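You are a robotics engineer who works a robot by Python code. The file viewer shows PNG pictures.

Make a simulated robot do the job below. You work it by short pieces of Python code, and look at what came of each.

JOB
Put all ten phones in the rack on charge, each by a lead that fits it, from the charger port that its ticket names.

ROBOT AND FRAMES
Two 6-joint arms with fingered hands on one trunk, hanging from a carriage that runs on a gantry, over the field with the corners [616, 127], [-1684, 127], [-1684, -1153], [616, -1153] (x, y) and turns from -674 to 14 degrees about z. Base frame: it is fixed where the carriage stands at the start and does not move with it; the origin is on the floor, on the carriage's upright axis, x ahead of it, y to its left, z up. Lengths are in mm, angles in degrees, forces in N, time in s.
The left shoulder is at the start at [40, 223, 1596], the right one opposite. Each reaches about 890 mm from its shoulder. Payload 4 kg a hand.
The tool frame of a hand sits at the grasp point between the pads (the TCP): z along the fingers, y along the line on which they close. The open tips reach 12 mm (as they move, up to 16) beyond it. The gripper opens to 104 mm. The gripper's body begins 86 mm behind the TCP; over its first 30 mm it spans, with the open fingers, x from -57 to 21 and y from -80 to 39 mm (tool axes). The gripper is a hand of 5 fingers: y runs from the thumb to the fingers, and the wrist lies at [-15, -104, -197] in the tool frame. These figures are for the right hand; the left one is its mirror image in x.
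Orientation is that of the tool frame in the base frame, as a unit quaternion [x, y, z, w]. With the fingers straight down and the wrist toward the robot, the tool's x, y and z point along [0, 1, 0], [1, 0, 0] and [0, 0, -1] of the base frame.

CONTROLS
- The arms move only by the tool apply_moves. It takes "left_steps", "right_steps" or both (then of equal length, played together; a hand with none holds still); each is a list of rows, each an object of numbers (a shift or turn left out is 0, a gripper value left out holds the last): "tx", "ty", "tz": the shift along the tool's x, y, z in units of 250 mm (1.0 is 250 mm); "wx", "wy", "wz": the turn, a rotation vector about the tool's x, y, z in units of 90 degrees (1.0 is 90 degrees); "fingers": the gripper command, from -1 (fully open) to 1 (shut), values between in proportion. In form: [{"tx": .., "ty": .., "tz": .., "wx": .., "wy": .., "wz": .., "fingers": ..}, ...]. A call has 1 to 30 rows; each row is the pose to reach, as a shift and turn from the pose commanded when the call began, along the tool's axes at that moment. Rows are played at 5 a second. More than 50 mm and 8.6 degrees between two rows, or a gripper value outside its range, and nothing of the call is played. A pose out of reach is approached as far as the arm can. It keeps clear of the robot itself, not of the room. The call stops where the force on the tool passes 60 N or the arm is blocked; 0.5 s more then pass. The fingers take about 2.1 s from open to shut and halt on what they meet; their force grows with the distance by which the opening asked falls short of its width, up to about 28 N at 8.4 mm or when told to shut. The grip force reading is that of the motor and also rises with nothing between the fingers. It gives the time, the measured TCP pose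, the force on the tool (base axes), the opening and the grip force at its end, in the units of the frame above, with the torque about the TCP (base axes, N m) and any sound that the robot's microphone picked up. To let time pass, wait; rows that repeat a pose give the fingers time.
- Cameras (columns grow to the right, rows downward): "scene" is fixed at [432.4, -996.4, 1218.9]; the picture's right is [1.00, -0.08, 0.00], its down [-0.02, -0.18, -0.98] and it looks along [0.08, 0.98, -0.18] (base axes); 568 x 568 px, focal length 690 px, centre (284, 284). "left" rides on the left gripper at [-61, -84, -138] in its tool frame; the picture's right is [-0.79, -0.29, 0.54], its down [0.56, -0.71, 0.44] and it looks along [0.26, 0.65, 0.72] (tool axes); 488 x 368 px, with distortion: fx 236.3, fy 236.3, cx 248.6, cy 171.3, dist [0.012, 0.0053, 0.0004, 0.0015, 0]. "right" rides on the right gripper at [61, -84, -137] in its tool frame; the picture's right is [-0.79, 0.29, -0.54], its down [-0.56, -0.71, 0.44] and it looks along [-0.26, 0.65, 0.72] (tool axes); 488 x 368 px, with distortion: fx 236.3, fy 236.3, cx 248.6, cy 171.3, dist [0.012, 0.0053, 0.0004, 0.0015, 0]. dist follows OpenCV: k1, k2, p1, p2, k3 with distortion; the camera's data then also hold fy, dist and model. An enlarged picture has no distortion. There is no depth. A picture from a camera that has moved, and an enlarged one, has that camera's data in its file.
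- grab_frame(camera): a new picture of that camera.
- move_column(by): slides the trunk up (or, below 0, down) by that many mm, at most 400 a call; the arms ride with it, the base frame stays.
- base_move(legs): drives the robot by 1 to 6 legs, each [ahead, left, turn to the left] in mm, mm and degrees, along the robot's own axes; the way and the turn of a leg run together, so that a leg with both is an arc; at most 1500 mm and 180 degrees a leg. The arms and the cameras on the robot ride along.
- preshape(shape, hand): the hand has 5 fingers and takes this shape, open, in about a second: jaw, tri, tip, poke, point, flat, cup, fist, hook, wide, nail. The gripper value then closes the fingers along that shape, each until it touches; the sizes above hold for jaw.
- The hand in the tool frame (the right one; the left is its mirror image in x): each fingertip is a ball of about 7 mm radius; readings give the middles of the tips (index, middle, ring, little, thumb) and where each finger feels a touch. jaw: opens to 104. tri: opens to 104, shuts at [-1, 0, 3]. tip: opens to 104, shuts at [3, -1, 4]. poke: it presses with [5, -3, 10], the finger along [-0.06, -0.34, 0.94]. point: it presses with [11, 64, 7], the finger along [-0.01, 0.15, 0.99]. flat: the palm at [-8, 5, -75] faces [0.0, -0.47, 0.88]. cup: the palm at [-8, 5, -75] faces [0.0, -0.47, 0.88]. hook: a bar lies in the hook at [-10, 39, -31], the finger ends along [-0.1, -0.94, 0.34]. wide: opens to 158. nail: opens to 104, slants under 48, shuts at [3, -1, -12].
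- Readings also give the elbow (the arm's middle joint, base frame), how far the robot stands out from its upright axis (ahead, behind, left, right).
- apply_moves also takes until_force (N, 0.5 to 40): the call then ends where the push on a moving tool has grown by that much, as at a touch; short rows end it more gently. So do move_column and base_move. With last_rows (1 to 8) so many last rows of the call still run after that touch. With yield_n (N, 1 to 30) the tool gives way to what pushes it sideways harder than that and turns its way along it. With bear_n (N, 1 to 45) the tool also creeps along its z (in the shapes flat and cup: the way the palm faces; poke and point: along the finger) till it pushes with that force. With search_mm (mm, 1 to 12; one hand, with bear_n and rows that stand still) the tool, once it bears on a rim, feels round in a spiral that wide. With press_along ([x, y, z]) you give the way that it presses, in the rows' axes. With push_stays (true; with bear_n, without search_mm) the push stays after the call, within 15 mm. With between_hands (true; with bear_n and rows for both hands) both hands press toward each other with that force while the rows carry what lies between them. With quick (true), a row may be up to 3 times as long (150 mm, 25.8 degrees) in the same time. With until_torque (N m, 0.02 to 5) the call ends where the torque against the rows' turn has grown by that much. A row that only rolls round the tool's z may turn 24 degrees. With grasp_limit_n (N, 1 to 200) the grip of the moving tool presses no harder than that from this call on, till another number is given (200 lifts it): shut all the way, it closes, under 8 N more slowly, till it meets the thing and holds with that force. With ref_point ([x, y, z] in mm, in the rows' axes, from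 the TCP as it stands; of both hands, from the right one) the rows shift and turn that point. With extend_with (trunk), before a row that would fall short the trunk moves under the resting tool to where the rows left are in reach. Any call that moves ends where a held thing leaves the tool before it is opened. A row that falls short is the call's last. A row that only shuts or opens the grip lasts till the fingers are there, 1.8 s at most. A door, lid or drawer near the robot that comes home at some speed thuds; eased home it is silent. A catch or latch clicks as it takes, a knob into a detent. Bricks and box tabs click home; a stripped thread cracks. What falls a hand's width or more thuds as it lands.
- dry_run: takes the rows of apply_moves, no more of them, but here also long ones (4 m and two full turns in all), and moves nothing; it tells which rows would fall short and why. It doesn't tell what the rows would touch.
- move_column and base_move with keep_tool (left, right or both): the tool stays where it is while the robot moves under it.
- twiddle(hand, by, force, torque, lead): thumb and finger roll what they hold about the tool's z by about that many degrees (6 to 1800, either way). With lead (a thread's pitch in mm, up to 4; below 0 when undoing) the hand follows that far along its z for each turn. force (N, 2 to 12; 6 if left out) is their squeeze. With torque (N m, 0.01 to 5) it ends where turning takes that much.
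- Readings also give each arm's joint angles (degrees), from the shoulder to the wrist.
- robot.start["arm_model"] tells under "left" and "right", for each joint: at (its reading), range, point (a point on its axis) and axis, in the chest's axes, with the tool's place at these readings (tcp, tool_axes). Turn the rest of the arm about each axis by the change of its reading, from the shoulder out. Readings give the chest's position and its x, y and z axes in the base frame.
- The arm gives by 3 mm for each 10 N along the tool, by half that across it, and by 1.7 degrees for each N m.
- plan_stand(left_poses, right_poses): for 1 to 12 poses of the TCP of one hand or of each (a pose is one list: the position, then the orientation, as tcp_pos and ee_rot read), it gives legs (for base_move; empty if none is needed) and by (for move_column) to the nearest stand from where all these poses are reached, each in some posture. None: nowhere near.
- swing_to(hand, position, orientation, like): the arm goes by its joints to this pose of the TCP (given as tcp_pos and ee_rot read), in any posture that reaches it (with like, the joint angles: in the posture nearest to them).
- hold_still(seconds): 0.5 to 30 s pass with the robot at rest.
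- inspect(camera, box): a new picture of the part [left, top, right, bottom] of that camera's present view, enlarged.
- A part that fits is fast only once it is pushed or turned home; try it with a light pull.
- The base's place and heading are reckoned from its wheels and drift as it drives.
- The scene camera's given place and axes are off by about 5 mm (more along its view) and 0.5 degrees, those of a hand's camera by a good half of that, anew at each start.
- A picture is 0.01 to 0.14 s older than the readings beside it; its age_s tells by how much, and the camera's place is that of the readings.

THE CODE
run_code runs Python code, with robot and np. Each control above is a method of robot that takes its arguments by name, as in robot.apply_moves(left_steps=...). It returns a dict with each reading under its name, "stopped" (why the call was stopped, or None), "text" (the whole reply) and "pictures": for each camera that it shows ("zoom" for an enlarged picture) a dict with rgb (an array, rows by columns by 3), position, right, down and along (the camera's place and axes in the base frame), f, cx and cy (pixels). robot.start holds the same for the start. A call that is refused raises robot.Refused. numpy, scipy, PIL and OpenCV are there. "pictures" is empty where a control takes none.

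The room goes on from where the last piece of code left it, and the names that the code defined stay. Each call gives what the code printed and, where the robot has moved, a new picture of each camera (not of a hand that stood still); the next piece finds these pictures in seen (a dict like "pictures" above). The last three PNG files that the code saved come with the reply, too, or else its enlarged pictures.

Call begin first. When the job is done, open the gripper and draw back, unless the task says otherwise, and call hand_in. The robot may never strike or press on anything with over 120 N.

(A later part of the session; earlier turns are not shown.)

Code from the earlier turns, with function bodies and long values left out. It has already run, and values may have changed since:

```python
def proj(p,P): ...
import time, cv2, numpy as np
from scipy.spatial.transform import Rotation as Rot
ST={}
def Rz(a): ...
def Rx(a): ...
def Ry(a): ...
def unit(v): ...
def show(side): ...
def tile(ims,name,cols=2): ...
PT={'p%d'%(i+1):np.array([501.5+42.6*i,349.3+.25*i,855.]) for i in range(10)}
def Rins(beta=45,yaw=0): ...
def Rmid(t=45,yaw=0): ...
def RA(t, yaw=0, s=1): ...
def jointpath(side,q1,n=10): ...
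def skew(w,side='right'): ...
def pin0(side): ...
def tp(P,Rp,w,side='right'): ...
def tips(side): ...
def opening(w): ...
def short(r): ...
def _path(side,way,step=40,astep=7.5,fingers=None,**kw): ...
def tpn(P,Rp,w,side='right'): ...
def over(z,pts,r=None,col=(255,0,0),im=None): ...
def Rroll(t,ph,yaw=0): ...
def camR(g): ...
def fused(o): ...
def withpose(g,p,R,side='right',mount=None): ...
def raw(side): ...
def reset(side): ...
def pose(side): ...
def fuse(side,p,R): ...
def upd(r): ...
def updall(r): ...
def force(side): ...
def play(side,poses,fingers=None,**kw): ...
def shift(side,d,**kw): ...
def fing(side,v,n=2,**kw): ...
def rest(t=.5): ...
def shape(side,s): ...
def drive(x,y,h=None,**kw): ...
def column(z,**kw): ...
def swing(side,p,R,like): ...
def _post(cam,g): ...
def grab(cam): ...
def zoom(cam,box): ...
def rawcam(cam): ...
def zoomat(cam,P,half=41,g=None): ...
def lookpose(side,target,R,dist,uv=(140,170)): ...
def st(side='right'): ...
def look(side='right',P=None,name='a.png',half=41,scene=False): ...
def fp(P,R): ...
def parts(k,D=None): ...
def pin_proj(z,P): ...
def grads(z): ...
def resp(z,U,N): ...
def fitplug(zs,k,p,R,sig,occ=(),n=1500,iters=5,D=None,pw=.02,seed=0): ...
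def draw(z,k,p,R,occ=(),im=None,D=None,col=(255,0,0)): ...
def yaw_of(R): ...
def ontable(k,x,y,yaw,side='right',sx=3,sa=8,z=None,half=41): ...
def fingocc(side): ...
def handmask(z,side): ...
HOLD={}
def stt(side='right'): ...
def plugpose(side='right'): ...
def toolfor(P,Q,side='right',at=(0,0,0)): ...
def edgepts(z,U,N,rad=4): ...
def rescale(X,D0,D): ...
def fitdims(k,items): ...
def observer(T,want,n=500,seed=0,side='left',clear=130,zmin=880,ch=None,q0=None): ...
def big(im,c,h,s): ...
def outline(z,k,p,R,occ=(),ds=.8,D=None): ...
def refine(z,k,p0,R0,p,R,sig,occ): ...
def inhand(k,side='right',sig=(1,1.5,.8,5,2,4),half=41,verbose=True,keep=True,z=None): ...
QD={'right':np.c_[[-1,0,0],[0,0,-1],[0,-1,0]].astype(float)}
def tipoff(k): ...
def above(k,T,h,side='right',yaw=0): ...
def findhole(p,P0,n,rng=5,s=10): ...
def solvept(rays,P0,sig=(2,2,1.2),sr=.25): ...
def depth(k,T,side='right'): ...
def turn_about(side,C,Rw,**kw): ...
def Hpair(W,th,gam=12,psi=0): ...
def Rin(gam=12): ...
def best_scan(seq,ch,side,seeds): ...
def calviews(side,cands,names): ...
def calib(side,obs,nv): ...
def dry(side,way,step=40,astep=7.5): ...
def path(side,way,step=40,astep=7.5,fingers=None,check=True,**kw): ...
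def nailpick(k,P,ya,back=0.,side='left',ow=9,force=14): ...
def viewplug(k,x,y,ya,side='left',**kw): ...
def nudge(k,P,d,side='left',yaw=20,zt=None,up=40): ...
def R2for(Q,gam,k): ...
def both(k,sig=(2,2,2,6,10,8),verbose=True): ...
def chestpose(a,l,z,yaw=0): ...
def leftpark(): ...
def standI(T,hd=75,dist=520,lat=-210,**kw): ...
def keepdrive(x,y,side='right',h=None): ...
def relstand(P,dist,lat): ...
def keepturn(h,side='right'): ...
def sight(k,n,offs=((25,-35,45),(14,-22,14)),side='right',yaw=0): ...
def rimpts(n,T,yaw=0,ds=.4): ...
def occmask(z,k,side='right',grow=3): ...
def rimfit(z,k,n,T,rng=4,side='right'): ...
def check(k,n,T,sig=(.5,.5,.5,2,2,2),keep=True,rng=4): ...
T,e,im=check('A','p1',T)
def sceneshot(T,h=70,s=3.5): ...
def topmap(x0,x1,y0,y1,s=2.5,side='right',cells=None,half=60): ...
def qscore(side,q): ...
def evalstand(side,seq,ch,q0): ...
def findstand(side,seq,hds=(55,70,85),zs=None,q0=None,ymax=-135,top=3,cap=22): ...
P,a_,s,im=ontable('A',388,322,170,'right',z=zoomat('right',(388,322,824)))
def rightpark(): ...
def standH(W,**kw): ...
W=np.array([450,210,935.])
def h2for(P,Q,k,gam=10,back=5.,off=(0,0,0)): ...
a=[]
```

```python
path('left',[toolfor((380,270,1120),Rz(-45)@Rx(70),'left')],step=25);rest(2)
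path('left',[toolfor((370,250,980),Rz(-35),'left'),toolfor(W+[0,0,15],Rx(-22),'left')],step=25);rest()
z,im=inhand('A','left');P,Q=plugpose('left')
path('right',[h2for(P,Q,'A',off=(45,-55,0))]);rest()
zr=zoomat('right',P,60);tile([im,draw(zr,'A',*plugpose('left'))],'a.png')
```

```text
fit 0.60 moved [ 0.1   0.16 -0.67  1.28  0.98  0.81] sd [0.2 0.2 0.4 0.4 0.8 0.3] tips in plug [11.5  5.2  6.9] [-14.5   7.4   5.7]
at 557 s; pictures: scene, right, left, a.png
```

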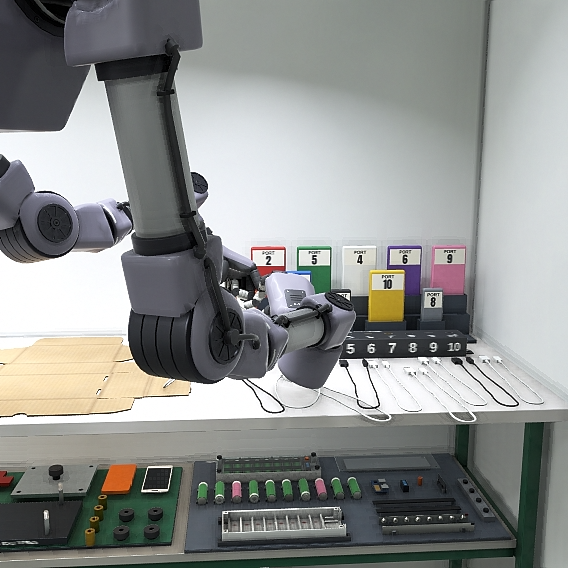

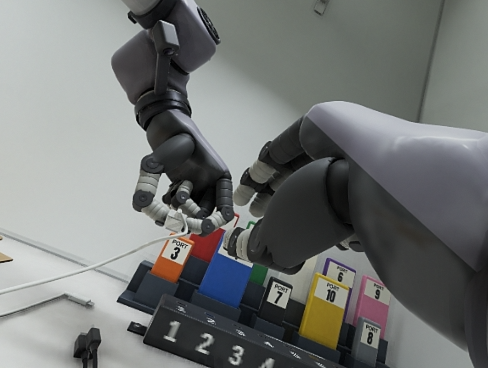

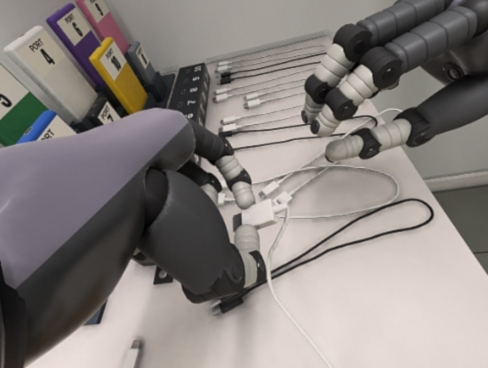

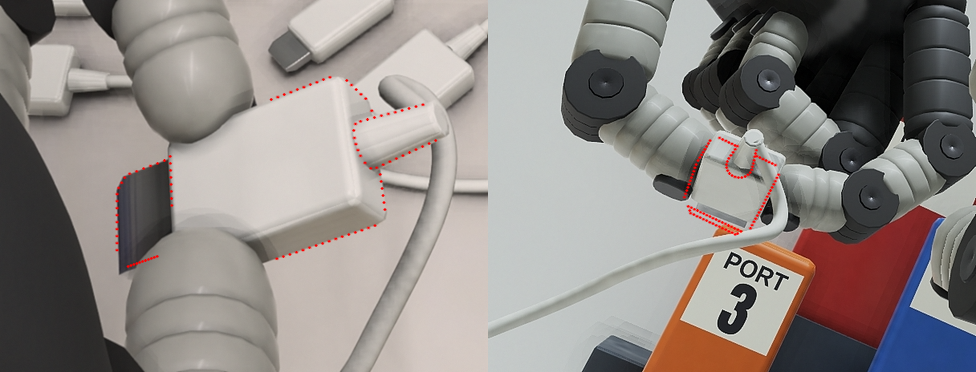

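```python
def rightsees(k,sig=(1.3,1,1.8,1.5,2,1.5),half=41):
    P,Q=plugpose('left');zr=zoomat('right',P,half);handmask(zr,'right');occ=fingocc('right')+fingocc('left')
    P2,Q2,s,d=fitplug([zr],k,P,Q,sig,occ);print('R sees %.2f'%s,d);return P2,Q2,draw(zr,k,P2,Q2,occ)
P2,Q2,im=rightsees('A');a=[im]
Qm=Q
r=path('right',[h2for(P2,Qm,'A',off=(45,-10,0)),h2for(P2,Qm,'A',off=(0,-8,0))],step=5,until_force=3);print(short(r));rest();stt('right');stt('left')
a+=[zoomat('left',P,50)['rgb'],zoomat('right',P,50)['rgb']];tile(a,'a.png',3)
```

```text
R sees 0.60 [ 0.38 -0.06  2.16 -0.63 -3.21 -1.1 ]

F [0.0, 0.0, 0.5] w 17.8 gf 0.0 touch None tipz [972.3, 941.1]
F [-0.4, -0.1, -0.1] w 10.0 gf 14.0 touch i---t tipz [954.1, 952.9]
at 562 s; pictures: scene, right, a.png
```

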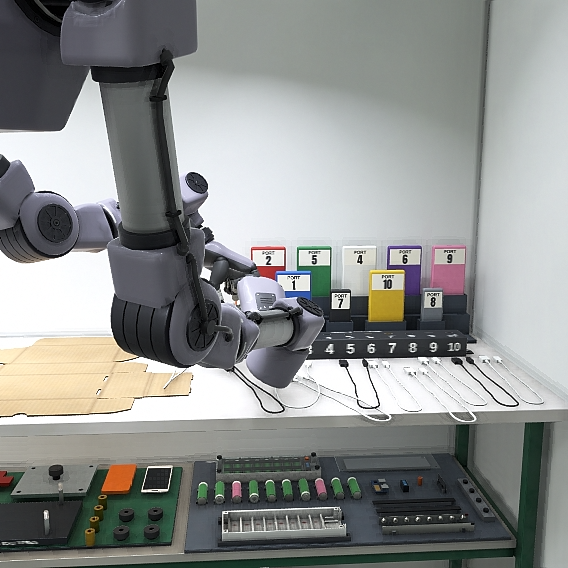

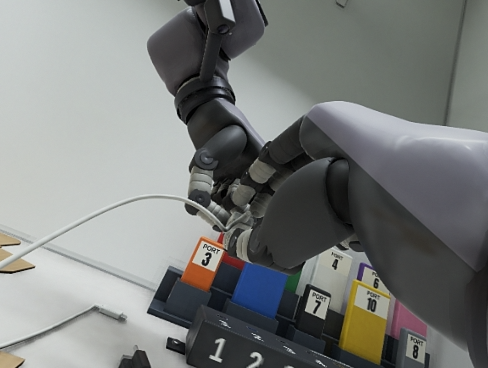

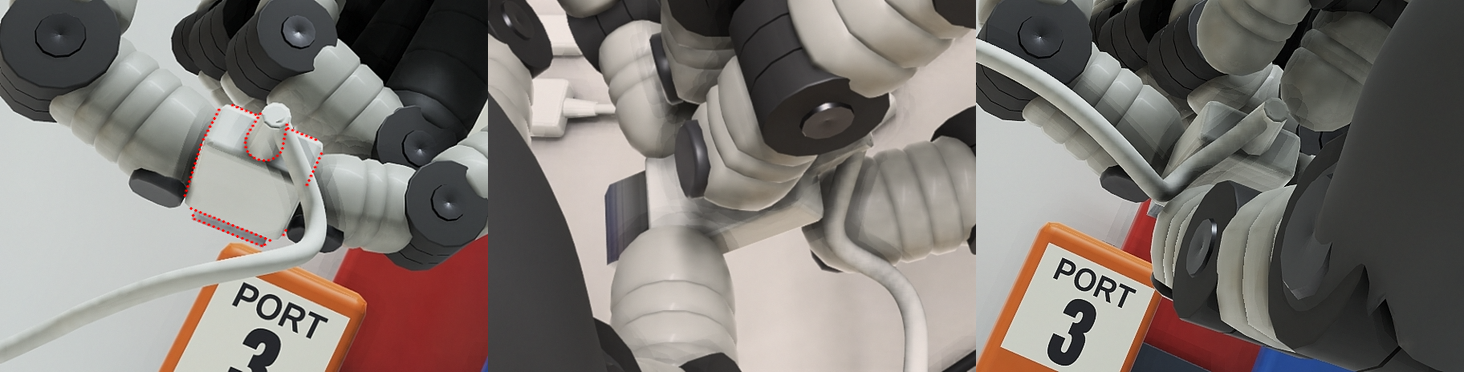

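```python
r=path('right',[h2for(P2,Qm,'A')],step=1.5,until_force=3);print(short(r));stt('right');stt('left')
fing('right',1,n=4,grasp_limit_n=10);st('right');print(ST['right_fingertips']);stt('left');a=[zoomat('left',P)['rgb']]
p,R=pose('right');HOLD['right']=(R.T@(P2-p),R.T@Qm)
fing('left',opening(26));shift('left',Q@[-4,22,18],step=5);rest();stt('right')
def both(k,sig=(2,2,2,6,8,8),verbose=True):
    P,Q=plugpose('right');zl=zoomat('left',P+Q@[0,4,0]);zr=zoomat('right',P);handmask(zl,'left');handmask(zr,'right');occ=fingocc('right')+fingocc('left')
    P1,Q1,s,d=fitplug([zl],k,P,Q,sig,occ,n=3000);P1,Q1,d,sd,fr=refine(zl,k,P,Q,P1,Q1,sig,occ)
    P2,Q2,s2,d2=fitplug([zr],k,P1,Q1,(1,.7,1.3,1.5,1.5,1.5),occ)
    p,R=pose('right');f=np.array(ST['right_fingertips'])@R.T+p
    if verbose:print('L %.2f'%s,d,'R %.2f'%s2,d2,'tips in plug',((f[[0,1,4]]-P2)@Q2).round(1).tolist())
    HOLD['right']=(R.T@(P2-p),R.T@Q2)
    return [draw(zl,k,P1,Q1,occ),draw(zr,k,P2,Q2,occ)]
_fingocc=fingocc
def fingocc(side):
    o=_fingocc(side)
    if ST[side+'_shape']=='tri':
        p,R=pose(side);m=p+R@np.array(ST[side+'_fingertips'][1]);d=unit(R[:,1]*.8-R[:,2]*.6);o+=[(m+d*s,8) for s in(-1,5,10,16,22)]
    return o
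a+=both('A')
fing('right',1,n=3,grasp_limit_n=18);rest(2);stt();print(ST['right_fingertips']);a+=both('A',sig=(1,1,1,3,4,3));tile(a,'a.png',3)
```

```text
F [1.1, -0.4, 0.1] w 17.8 gf 0.1 touch None tipz [969.4, 938.3]
F [0.4, -0.6, 0.4] w 10.0 gf 14.1 touch i---t tipz [954.4, 953.2]
right tips [443.4  208.26 961.9 ] [450.84 201.97 945.19] F [0.1, -0.2, 4.5] w 0.0 gf 10.0 tool [6.3, 8.1, 3.6] [-1.4, -9.6, 2.2] touch [[443.5, 206.3, 957.2], [460.8, 216.0, 954.8], None, None, [449.9, 205.3, 949.1]]
[[6.3, 8.1, 3.6], [-9.5, 8.8, 6.1], [-26.1, -7.2, -59.9], [-41.4, -9.4, -66.5], [-1.4, -9.6, 2.2]]
F [-0.1, 0.7, -3.1] w 9.9 gf 14.1 touch i---t tipz [954.4, 952.5]
F [-0.3, -0.8, 0.0] w 0.0 gf 10.8 touch im--t tipz [961.9, 945.2]
L 0.66 [ 0.46 -0.42 -2.45 -7.21 -2.31 -1.72] R 0.57 [-1.51  0.05  0.3  -0.48  0.73 -0.25] tips in plug [[-5.5, -7.3, 9.8], [10.4, -1.6, 8.9], [1.8, -4.7, -7.9]]
F [-0.1, -0.2, 0.5] w 0.0 gf 18.2 touch im--t tipz [960.8, 944.2]
[[5.1, 7.5, 4.8], [-10.1, 7.0, 5.3], [-27.2, -4.6, -64.8], [-42.6, -6.8, -70.0], [-0.9, -10.4, 3.0]]
L 0.64 [ 1.22 -0.14 -0.1   0.04 -0.64  0.14] R 0.56 [-1.29 -0.27  1.28 -0.53 -0.03 -0.4 ] tips in plug [[-4.3, -5.5, 8.2], [10.4, -1.6, 7.6], [1.1, -3.4, -9.8]]
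at 571 s; pictures: scene, right, left, a.png
```

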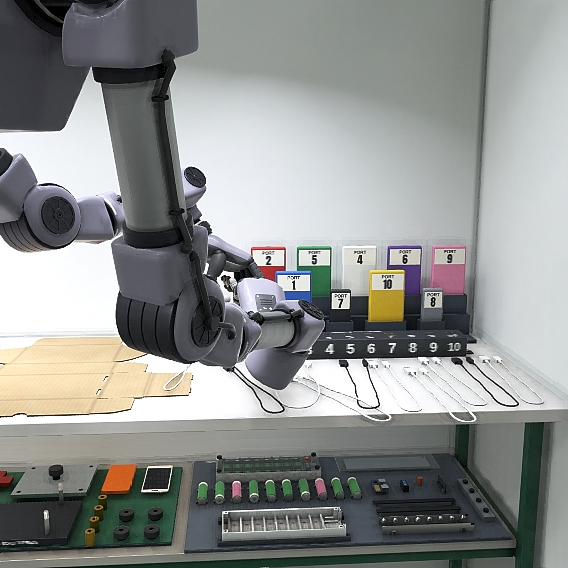

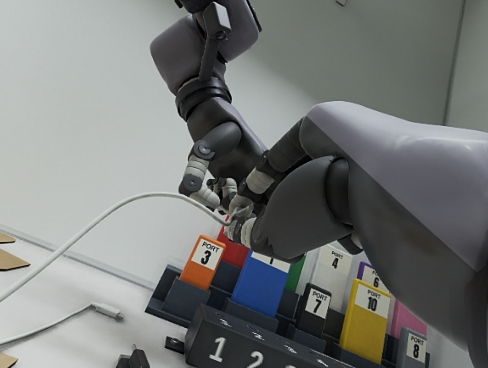

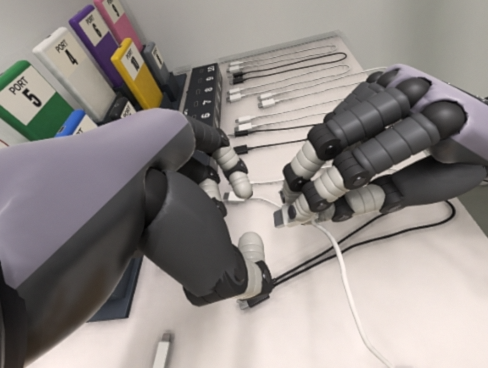

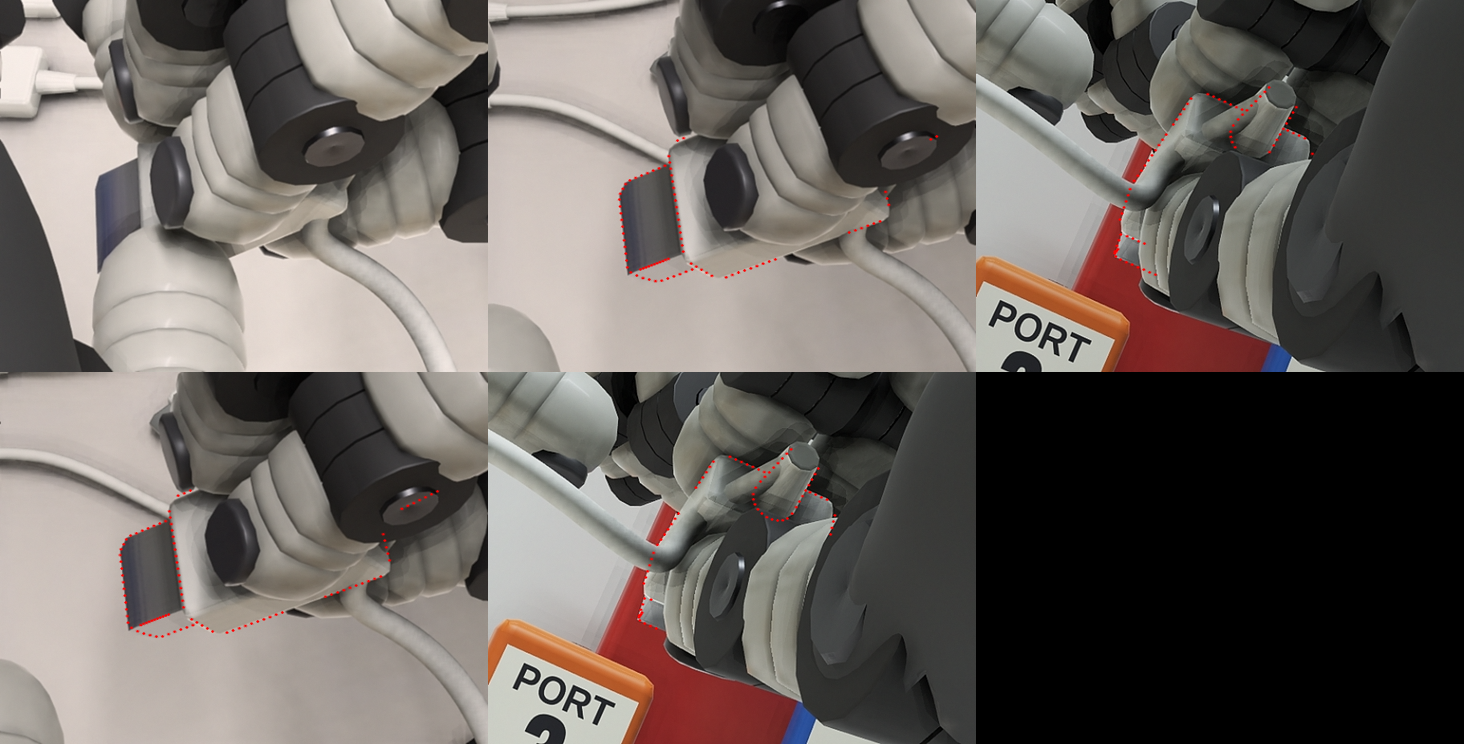

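```python
fing('right',1,n=1,grasp_limit_n=12)
leftpark();keepturn(80);show('right')
P,Q=plugpose();path('right',[toolfor(P+[20,20,5],Rx(-55)),toolfor(P+[30,40,5],Rx(-90))],astep=5);stt();show('right')
keepdrive(160,-160)
path('right',[above('A',PT['p1']+[20,-25,0],25)],astep=5);rest();stt();show('right')
z,im=inhand('A',sig=(.7,.7,.7,2,3,3));a=[im]
z=zoomat('right',PT['p1']);T,s,im=findhole(z,PT['p1'],'p1');print(T,s)
path('right',[above('A',T+[1,1,0],4)]);rest()
T,e,im=check('A','p1',T);a+=[im,sceneshot(T)];tile(a,'a.png',3)
```

```text
Traceback (most recent call last):
  File "code94", line 2, in <module>
    leftpark();keepturn(80);show('right')
               ~~~~~~~~^^^^
  File "code71", line 5, in keepturn
    if e>2 or margin(side,q)<3 or P[:,0].max()>945: raise RuntimeError('keepturn %s %s'%(q,e))
                                                    ^^^^^^^^^^^^^^^^^^^^^^^^^^^^^^^^^^^^^^^^^^
RuntimeError: keepturn [  -7.07   19.21    0.     82.14  164.    -37.27 -140.39] 7.197481640348474
at 574 s; pictures: scene, left
```

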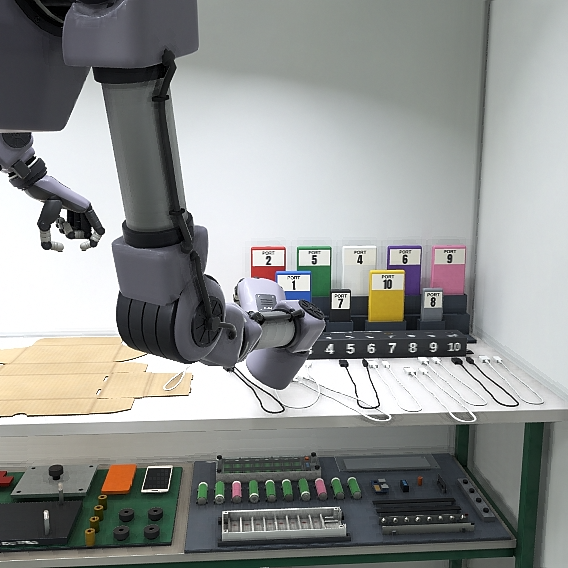

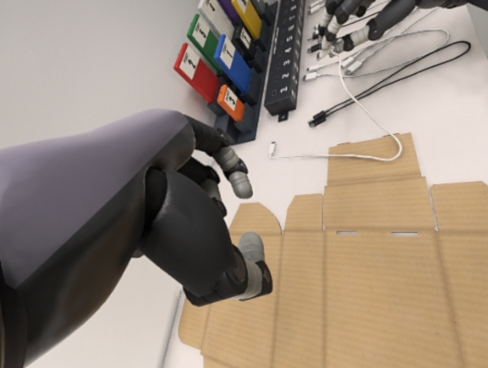

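```python
def upright(T,hd=80):
    P,Q=plugpose();keepdrive(*relstand(P,560,-160))
    path('right',[toolfor(P+[15,10,0],Rx(-55)),toolfor(P+[25,30,5],Rx(-90))],astep=5)
    keepturn(hd)
upright(PT['p1']);stt();show('right')
keepdrive(150,-160)
path('right',[above('A',PT['p1']+[20,-25,0],25)],astep=5);rest();stt();show('right')
z,im=inhand('A',sig=(.7,.7,.7,2,3,3));a=[im]
z=zoomat('right',PT['p1']);T,s,im=findhole(z,PT['p1'],'p1');print(T,s)
path('right',[above('A',T+[1,1,0],4)]);rest()
T,e,im=check('A','p1',T);a+=[im,sceneshot(T)];tile(a,'a.png',3)
```

```text
F [-0.6, -0.4, 0.3] w 0.0 gf 12.1 touch im--t tipz [961.9, 959.2]
right [473.8 239.5 964.4] y [0.04 0.99 0.14] z [-0.21  0.15 -0.97] F [-0.6, -0.4, 0.3] w 0.0 gf 12.1 q [-8.3, 43.9, 0.0, 108.6, 51.7, -49.3, 5.8]
F [0.3, 0.4, 0.0] w 0.0 gf 11.9 touch im--t tipz [913.2, 910.5]
right [523.7  327.5  915.72] y [0.04 0.99 0.14] z [-0.21  0.15 -0.97] F [0.3, 0.4, 0.0] w 0.0 gf 11.9 q [6.8, 13.1, 0.0, 97.4, 29.7, -60.2, -5.0]
fit 0.53 moved [-0.79  0.35  0.03  0.11  0.59  0.55] sd [0.1 0.5 0.4 0.4 0.8 0.2] tips in plug [-3.7 -5.8  8.2] [ 0.4 -3.1 -9.2]
[501.35 350.55 861.7 ] 0.6673955321311951
plugfit 0.53 rim 0.86 vis 0.54 T [502.1  352.25 861.7 ] tip-T [ 0.2  -0.48  4.11] tilt [ 0.   0.2 -1.2]
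at 595 s; pictures: scene, right, left, a.png
```

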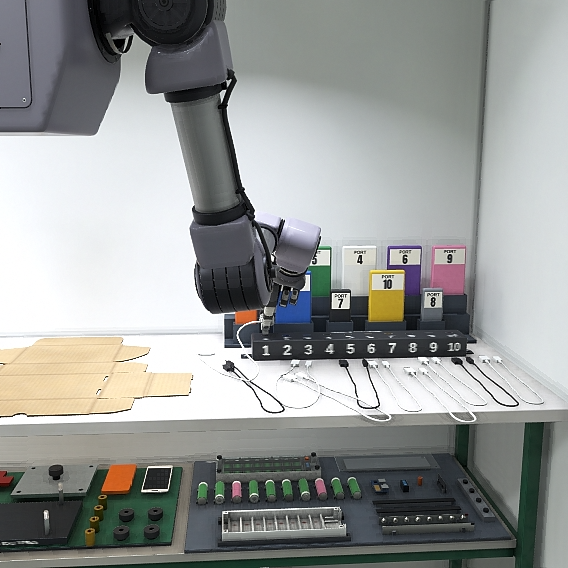

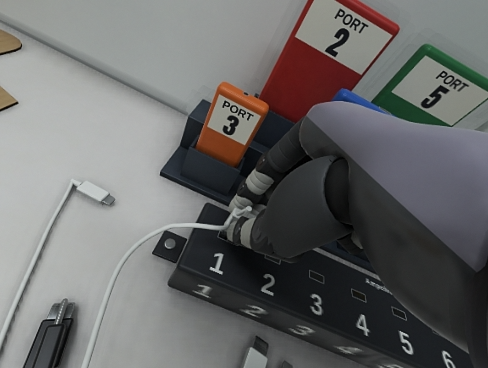

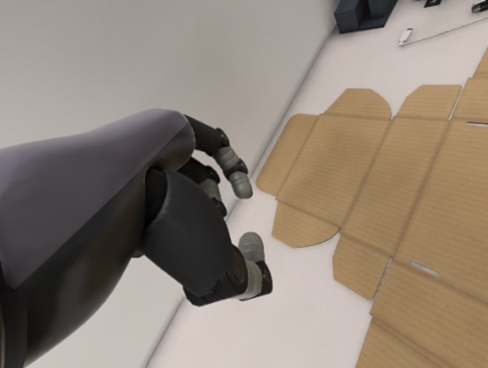

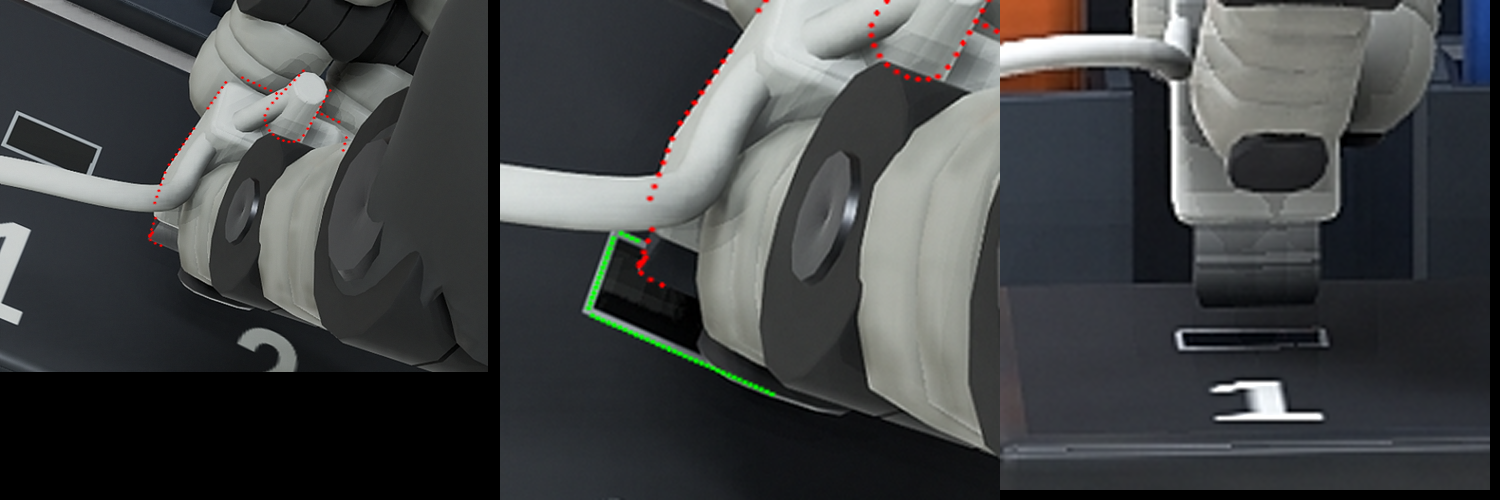

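```python
fing('right',1,n=2,grasp_limit_n=20)
shift('right',[-.4,.2,-1.5])
r=shift('right',[0,0,-10],step=.6,until_force=2.5);print(short(r),depth('A',T));stt();a=[sceneshot(T,60,3)]
for i in range(5):
    r=shift('right',[0,0,-1.2],step=.4);rest();stt()
    a.append(sceneshot(T,60,3))
    if force('right')[2]>10:break
tile(a,'a.png',3)
```

```text
stopped in row 10 (right hand): the force on the tool change [-0.43 -0.34 -0.36]
F [0.0, -0.6, 2.6] w 0.0 gf 16.6 touch im--t tipz [887.8, 885.2]
F [-0.1, 0.3, 2.9] w 0.0 gf 19.8 touch im--t tipz [886.6, 884.9]
F [1.2, 0.7, 4.0] w 0.0 gf 19.9 touch im--t tipz [885.4, 883.7]
F [1.4, -0.1, 6.2] w 0.0 gf 19.8 touch im--t tipz [884.2, 882.5]
F [2.1, -0.1, 8.7] w 0.0 gf 20.2 touch im--t tipz [883.0, 881.7]
F [1.8, -0.4, 9.1] w 0.0 gf 19.9 touch im--t tipz [881.8, 880.5]
at 607 s; pictures: scene, right, a.png
```

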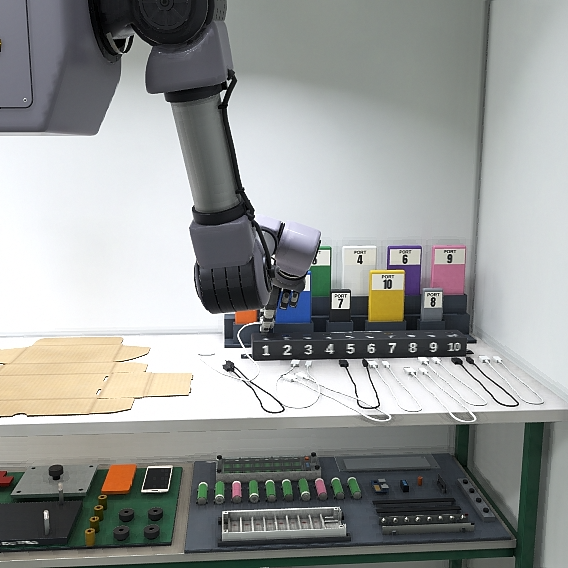

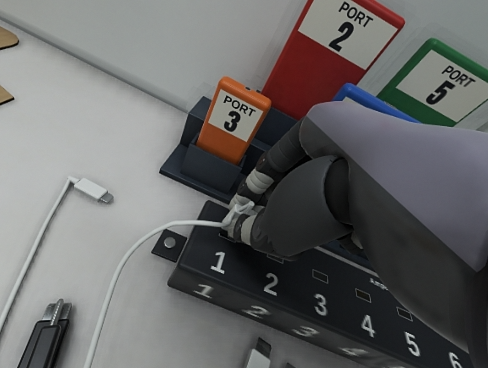

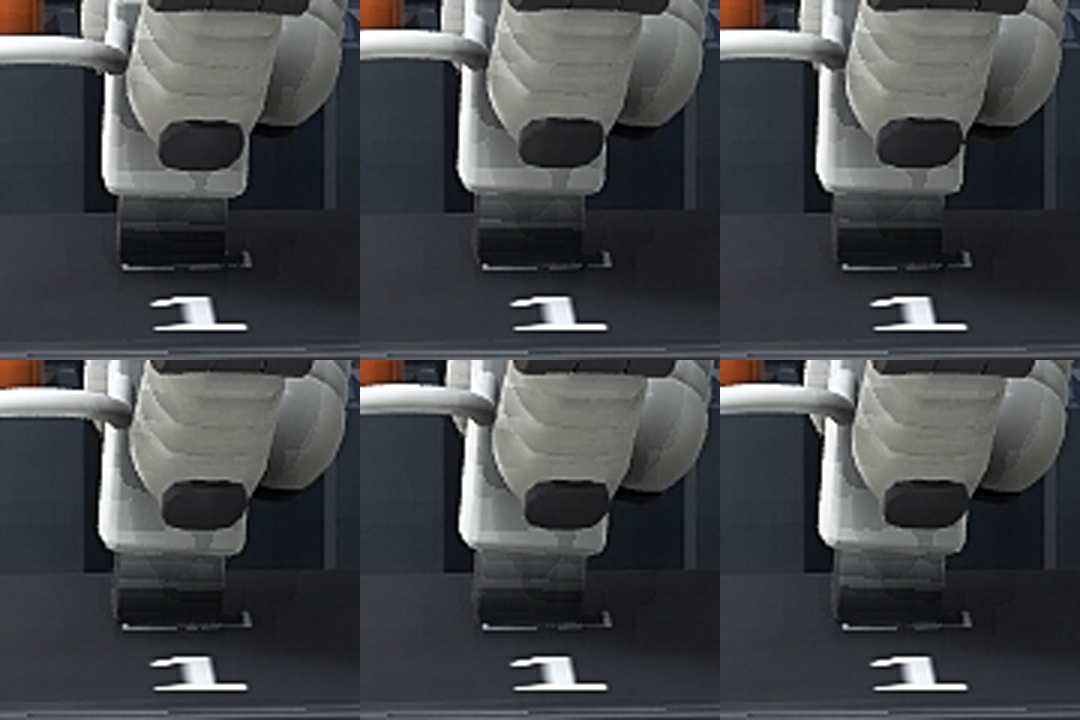

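```python
shift('right',[0,0,7.5],step=1.5);rest();stt()
T,e,im=check('A','p1',T,sig=(1,1,1,3,3,3));a=[im,sceneshot(T)]
shift('right',[-e[0],-e[1],0]);rest()
T,e,im=check('A','p1',T);a+=[im,sceneshot(T)];tile(a,'a.png')
```

```text
F [0.0, 0.5, -0.2] w 0.0 gf 13.6 touch im--t tipz [888.7, 887.4]
plugfit 0.41 rim 0.18 vis 0.35 T [502.15 351.7  861.7 ] tip-T [-2.64 -1.43  1.24] tilt [-3.   2.2  7.3]
plugfit 0.57 rim 0.94 vis 0.54 T [502.25 351.55 861.7 ] tip-T [-0.3   0.04  1.07] tilt [-3.3  2.7  8.4]
at 609 s; pictures: scene, a.png
```

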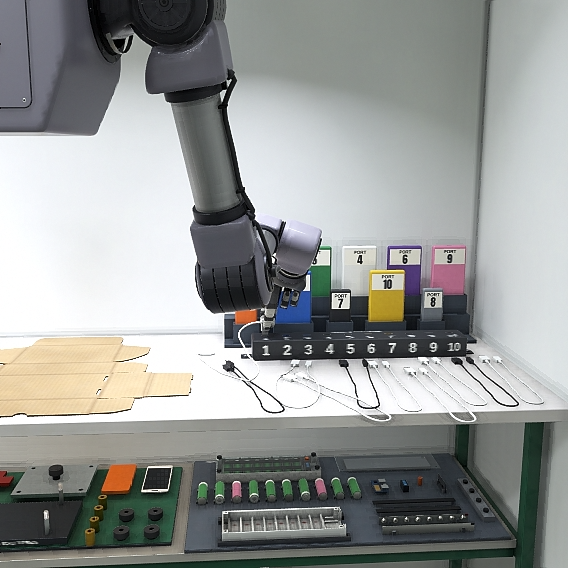

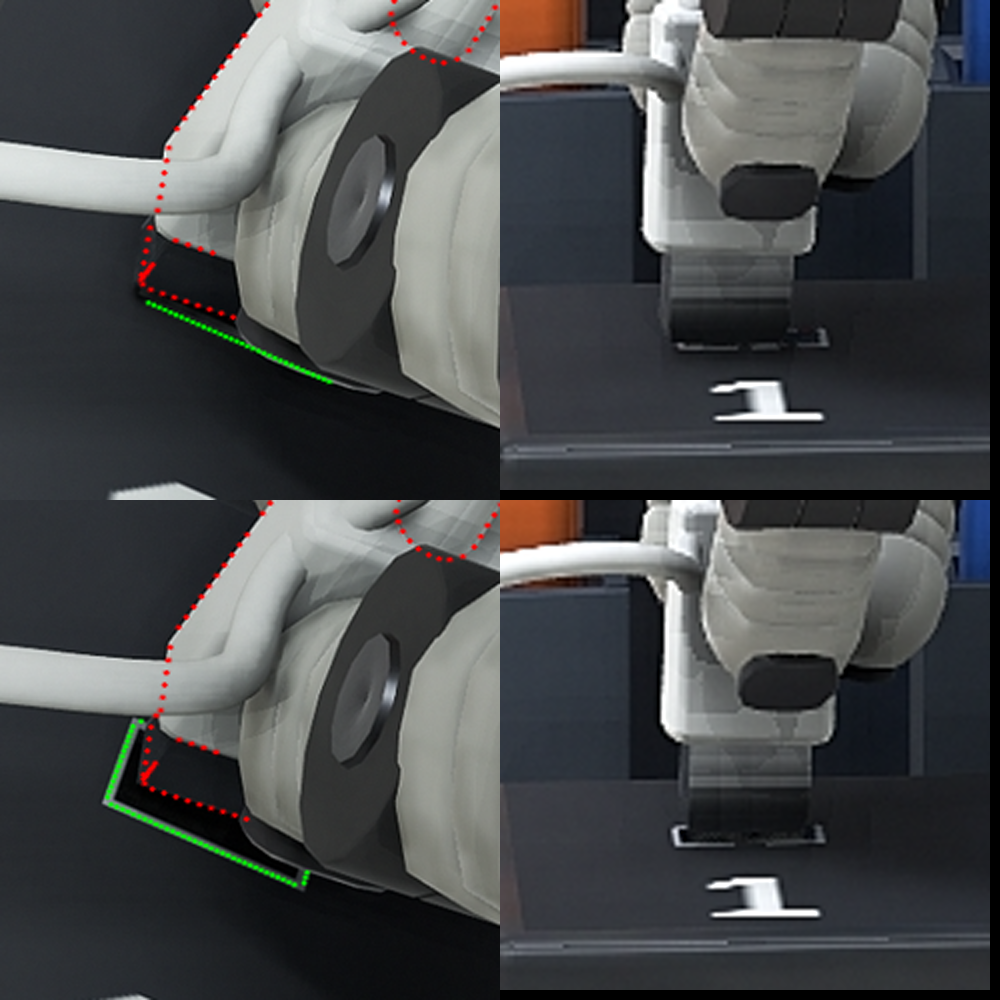

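```python
path('right',[above('A',T,2)],astep=2);rest()
T,e,im=check('A','p1',T);shift('right',[-e[0],-e[1],0]);rest()
T,e,im=check('A','p1',T);a=[im,sceneshot(T)]
r=shift('right',[-e[0],-e[1],-.5]);r=shift('right',[0,0,-10],step=.6,until_force=2.5);print(short(r),depth('A',T));stt()
T2,e,im=check('A','p1',T,keep=False);a+=[im,sceneshot(T)];tile(a,'a.png')
```

```text
plugfit 0.59 rim 0.87 vis 0.53 T [502.45 352.4  861.7 ] tip-T [-0.19 -1.07  1.62] tilt [-0.4  0.2  0.5]
plugfit 0.59 rim 0.98 vis 0.57 T [502.  351.7 861.7] tip-T [0.24 0.65 1.17] tilt [-0.5  0.1  0.6]
stopped in row 7 (right hand): the force on the tool changed [-0.09  0.15 -1.94]
F [0.2, 0.0, 0.5] w 0.0 gf 16.9 touch im--t tipz [886.5, 884.1]
plugfit 0.61 rim 0.41 vis 0.22 T [502.   350.45 861.7 ] tip-T [-0.27 -0.05 -2.28] tilt [-2.7  1.   0.7]
at 615 s; pictures: scene, right, a.png
```

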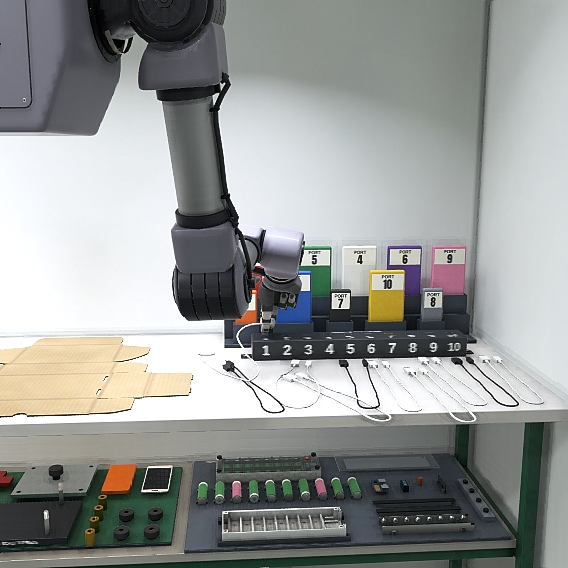

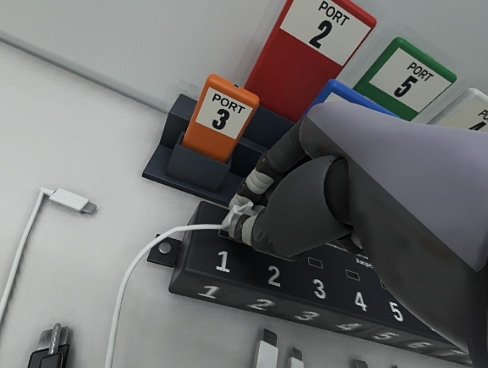

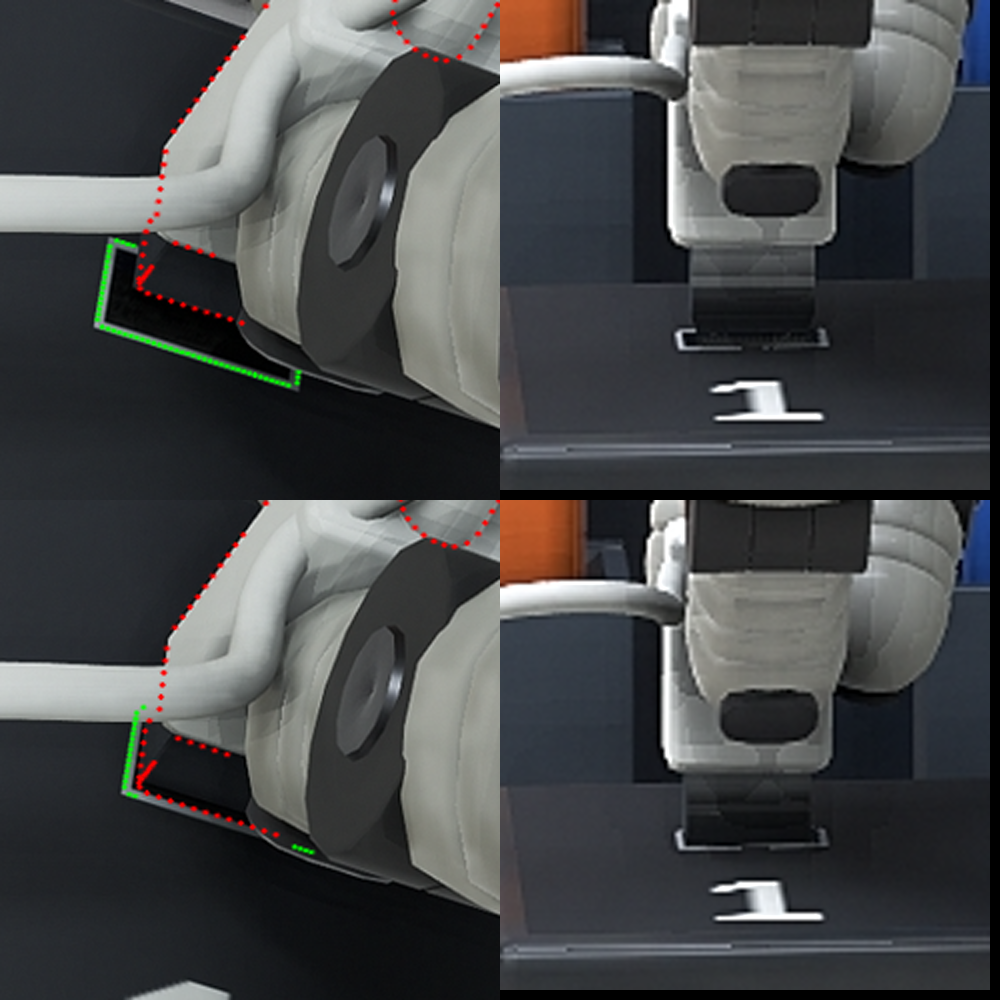

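```python
a=[]
for i in range(9):
    r=shift('right',[0,0,-1.2],step=.4);rest();stt()
    a.append(sceneshot(T,60,2.5))
    if force('right')[2]>15:break
tile(a,'a.png',5)
```

```text
F [-0.5, 0.3, 2.0] w 0.0 gf 19.1 touch im--t tipz [885.4, 883.0]
F [-0.5, 0.0, 2.7] w 0.0 gf 20.2 touch im--t tipz [884.2, 881.8]
F [-0.9, -0.1, 3.5] w 0.0 gf 20.0 touch im--t tipz [883.0, 880.6]
F [-1.1, -0.4, 7.1] w 0.0 gf 20.1 touch im--t tipz [881.8, 880.7]
F [-0.6, -0.3, 7.5] w 0.0 gf 19.7 touch im--t tipz [880.6, 879.4]
F [-1.1, -1.0, 9.5] w 0.0 gf 20.4 touch im--t tipz [879.4, 878.2]
F [-0.6, -2.5, 11.4] w 0.0 gf 20.2 touch im--t tipz [878.2, 877.0]
F [-0.1, -2.7, 13.1] w 0.0 gf 20.3 touch im--t tipz [877.1, 875.8]
F [-3.4, -3.8, 16.6] w 0.0 gf 20.4 touch im--t tipz [875.9, 874.6]
at 630 s; pictures: scene, a.png
```

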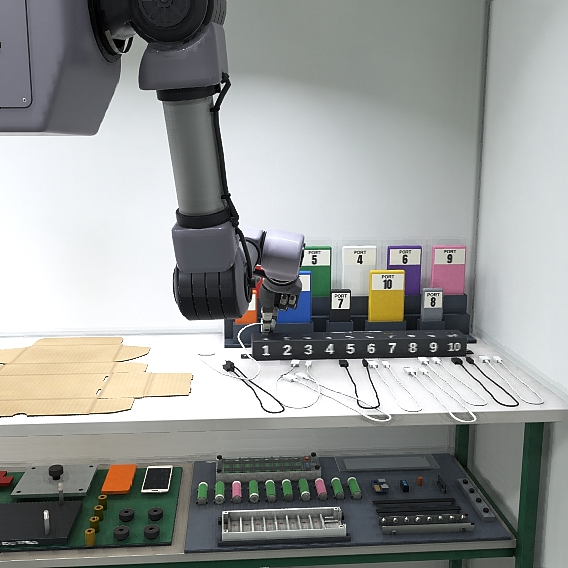

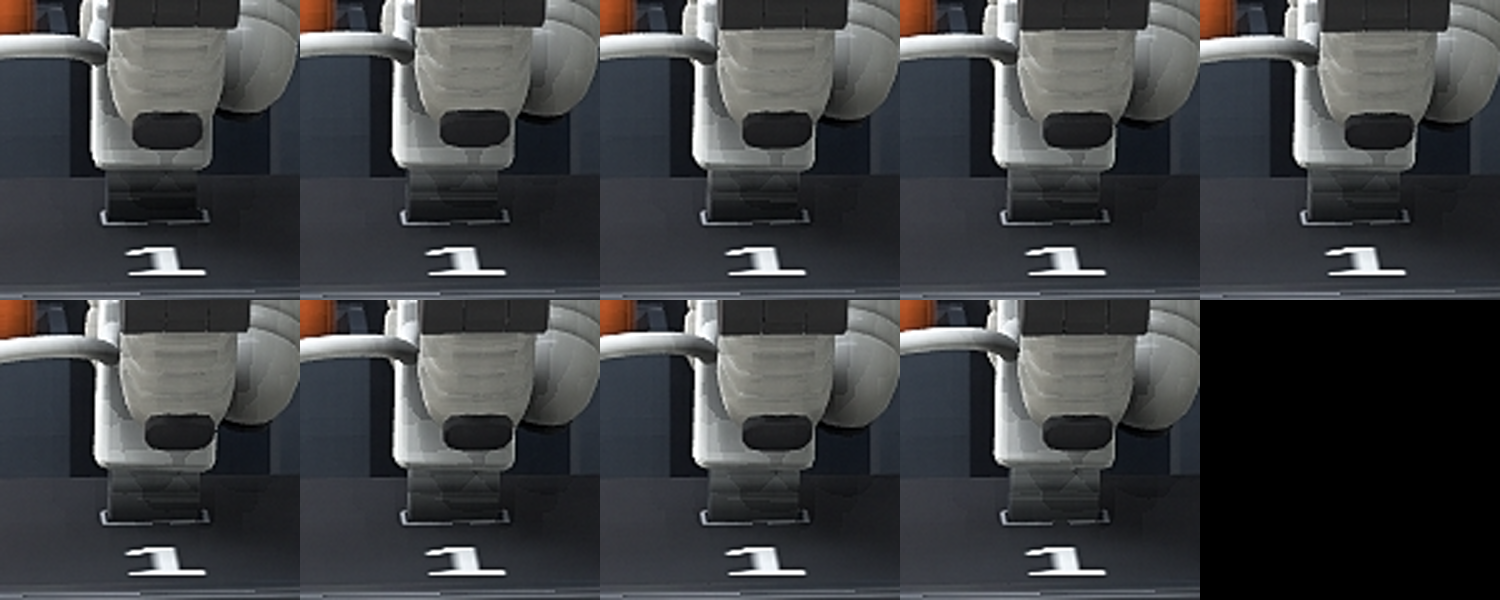

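```python
shift('right',[0,0,5.5],step=1);rest();stt()
T2,e,im=check('A','p1',T,keep=False,sig=(1,1,1,4,4,4));a=[im]
p,R=pose('right');C=T+[0,0,-2]
def wig(p,R,C,amp=4):
    rows=[]
    for Rw in(Rx(amp/2),Rx(amp),Rx(amp),Rx(amp/2),np.eye(3),Rx(-amp/2),Rx(-amp),Rx(-amp/2),np.eye(3),Rz(amp/2),Rz(amp),Rz(amp/2),Rz(-amp/2),Rz(-amp),Rz(-amp/2),Ry(amp/2),Ry(amp),Ry(amp/2),Ry(-amp/2),Ry(-amp),Ry(-amp/2),np.eye(3),np.eye(3)):
        rows.append((C+Rw@(p-C),Rw@R))
    return rows
r=play('right',wig(p,R,C,5),bear_n=8,press_along=[float(v) for v in R.T@[0,0,-1]]);print(r['stopped']);stt();print(pose('right')[0]-p)
T2,e,im=check('A','p1',T,keep=False,sig=(1,1,1,4,4,4));a+=[im,sceneshot(T)];tile(a,'a.png',3)
```

```text
F [0.4, 0.4, 4.7] w 0.0 gf 20.1 touch im--t tipz [881.4, 880.0]
plugfit 0.43 rim 0.61 vis 0.30 T [502.3  351.05 861.7 ] tip-T [-0.03  0.53 -2.96] tilt [-7.4  0.7  2.2]
None
F [0.7, -4.1, 7.8] w 0.0 gf 19.6 touch im--t tipz [882.7, 881.0]
[ 0.41 -0.8   1.17]
plugfit 0.41 rim 0.45 vis 0.26 T [501.45 350.6  861.7 ] tip-T [ 0.37  1.8  -4.68] tilt [-1.9 -0.6 -1.5]
at 636 s; pictures: scene, a.png
```

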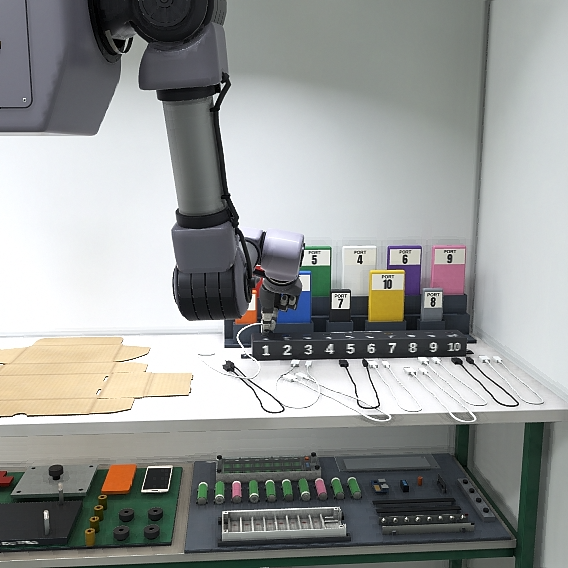

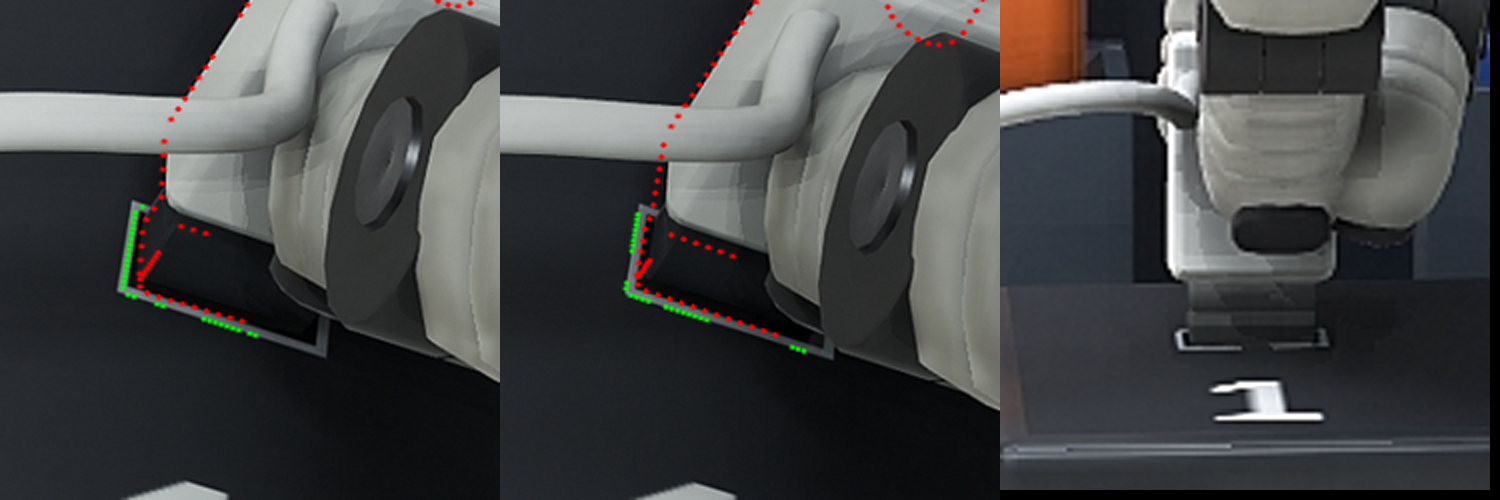

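```python
def inport(k,n,T,rx0=0,d0=3,sig=(.6,1.5,.6,6,3,3)):
    z=zoomat('right',T+[0,0,12]);handmask(z,'right');occ=fingocc('right');Q0=Rx(rx0)@QD['right'];P0=T-[0,0,d0]-Q0@tipoff(k)
    z['fit']=(P0,Q0);T2,s,X,fr=rimfit(z,k,n,T,3)
    P0=P0+T2-T;P,Q,s2,d=fitplug([z],k,P0,Q0,sig,occ,n=3000,pw=.015)
    print('rim %.2f fit %.2f'%(s,s2),'tip',P+Q@tipoff(k)-T2,'tilt',np.degrees(Rot.from_matrix(Q@QD['right'].T).as_rotvec()).round(1))
    return big(draw(z,k,P,Q,occ),proj(z,T+[0,0,12]),150,1.66),P,Q
im,P,Q=inport('A','p1',T,-10);a=[im]
for i in range(3):
    shift('right',[0,-1.5,0],step=.5);rest();stt()
im,P,Q=inport('A','p1',T,-4);a+=[im,sceneshot(T)];tile(a,'a.png',3)
```

```text
rim 0.92 fit 0.65 tip [ 0.13  0.06 -3.42] tilt [-9.6  0.3  0.6]
F [0.7, -1.7, 6.8] w 0.0 gf 20.0 touch i---t tipz [882.8, 881.1]
F [0.1, 0.5, 4.6] w 0.0 gf 20.0 touch i---t tipz [882.8, 882.1]
F [0.8, 0.8, 5.5] w 0.0 gf 19.7 touch i---t tipz [882.8, 882.1]
rim 0.79 fit 0.63 tip [ 0.08 -0.28 -2.72] tilt [-5.1 -1.1  0.3]
at 641 s; pictures: scene, a.png
```

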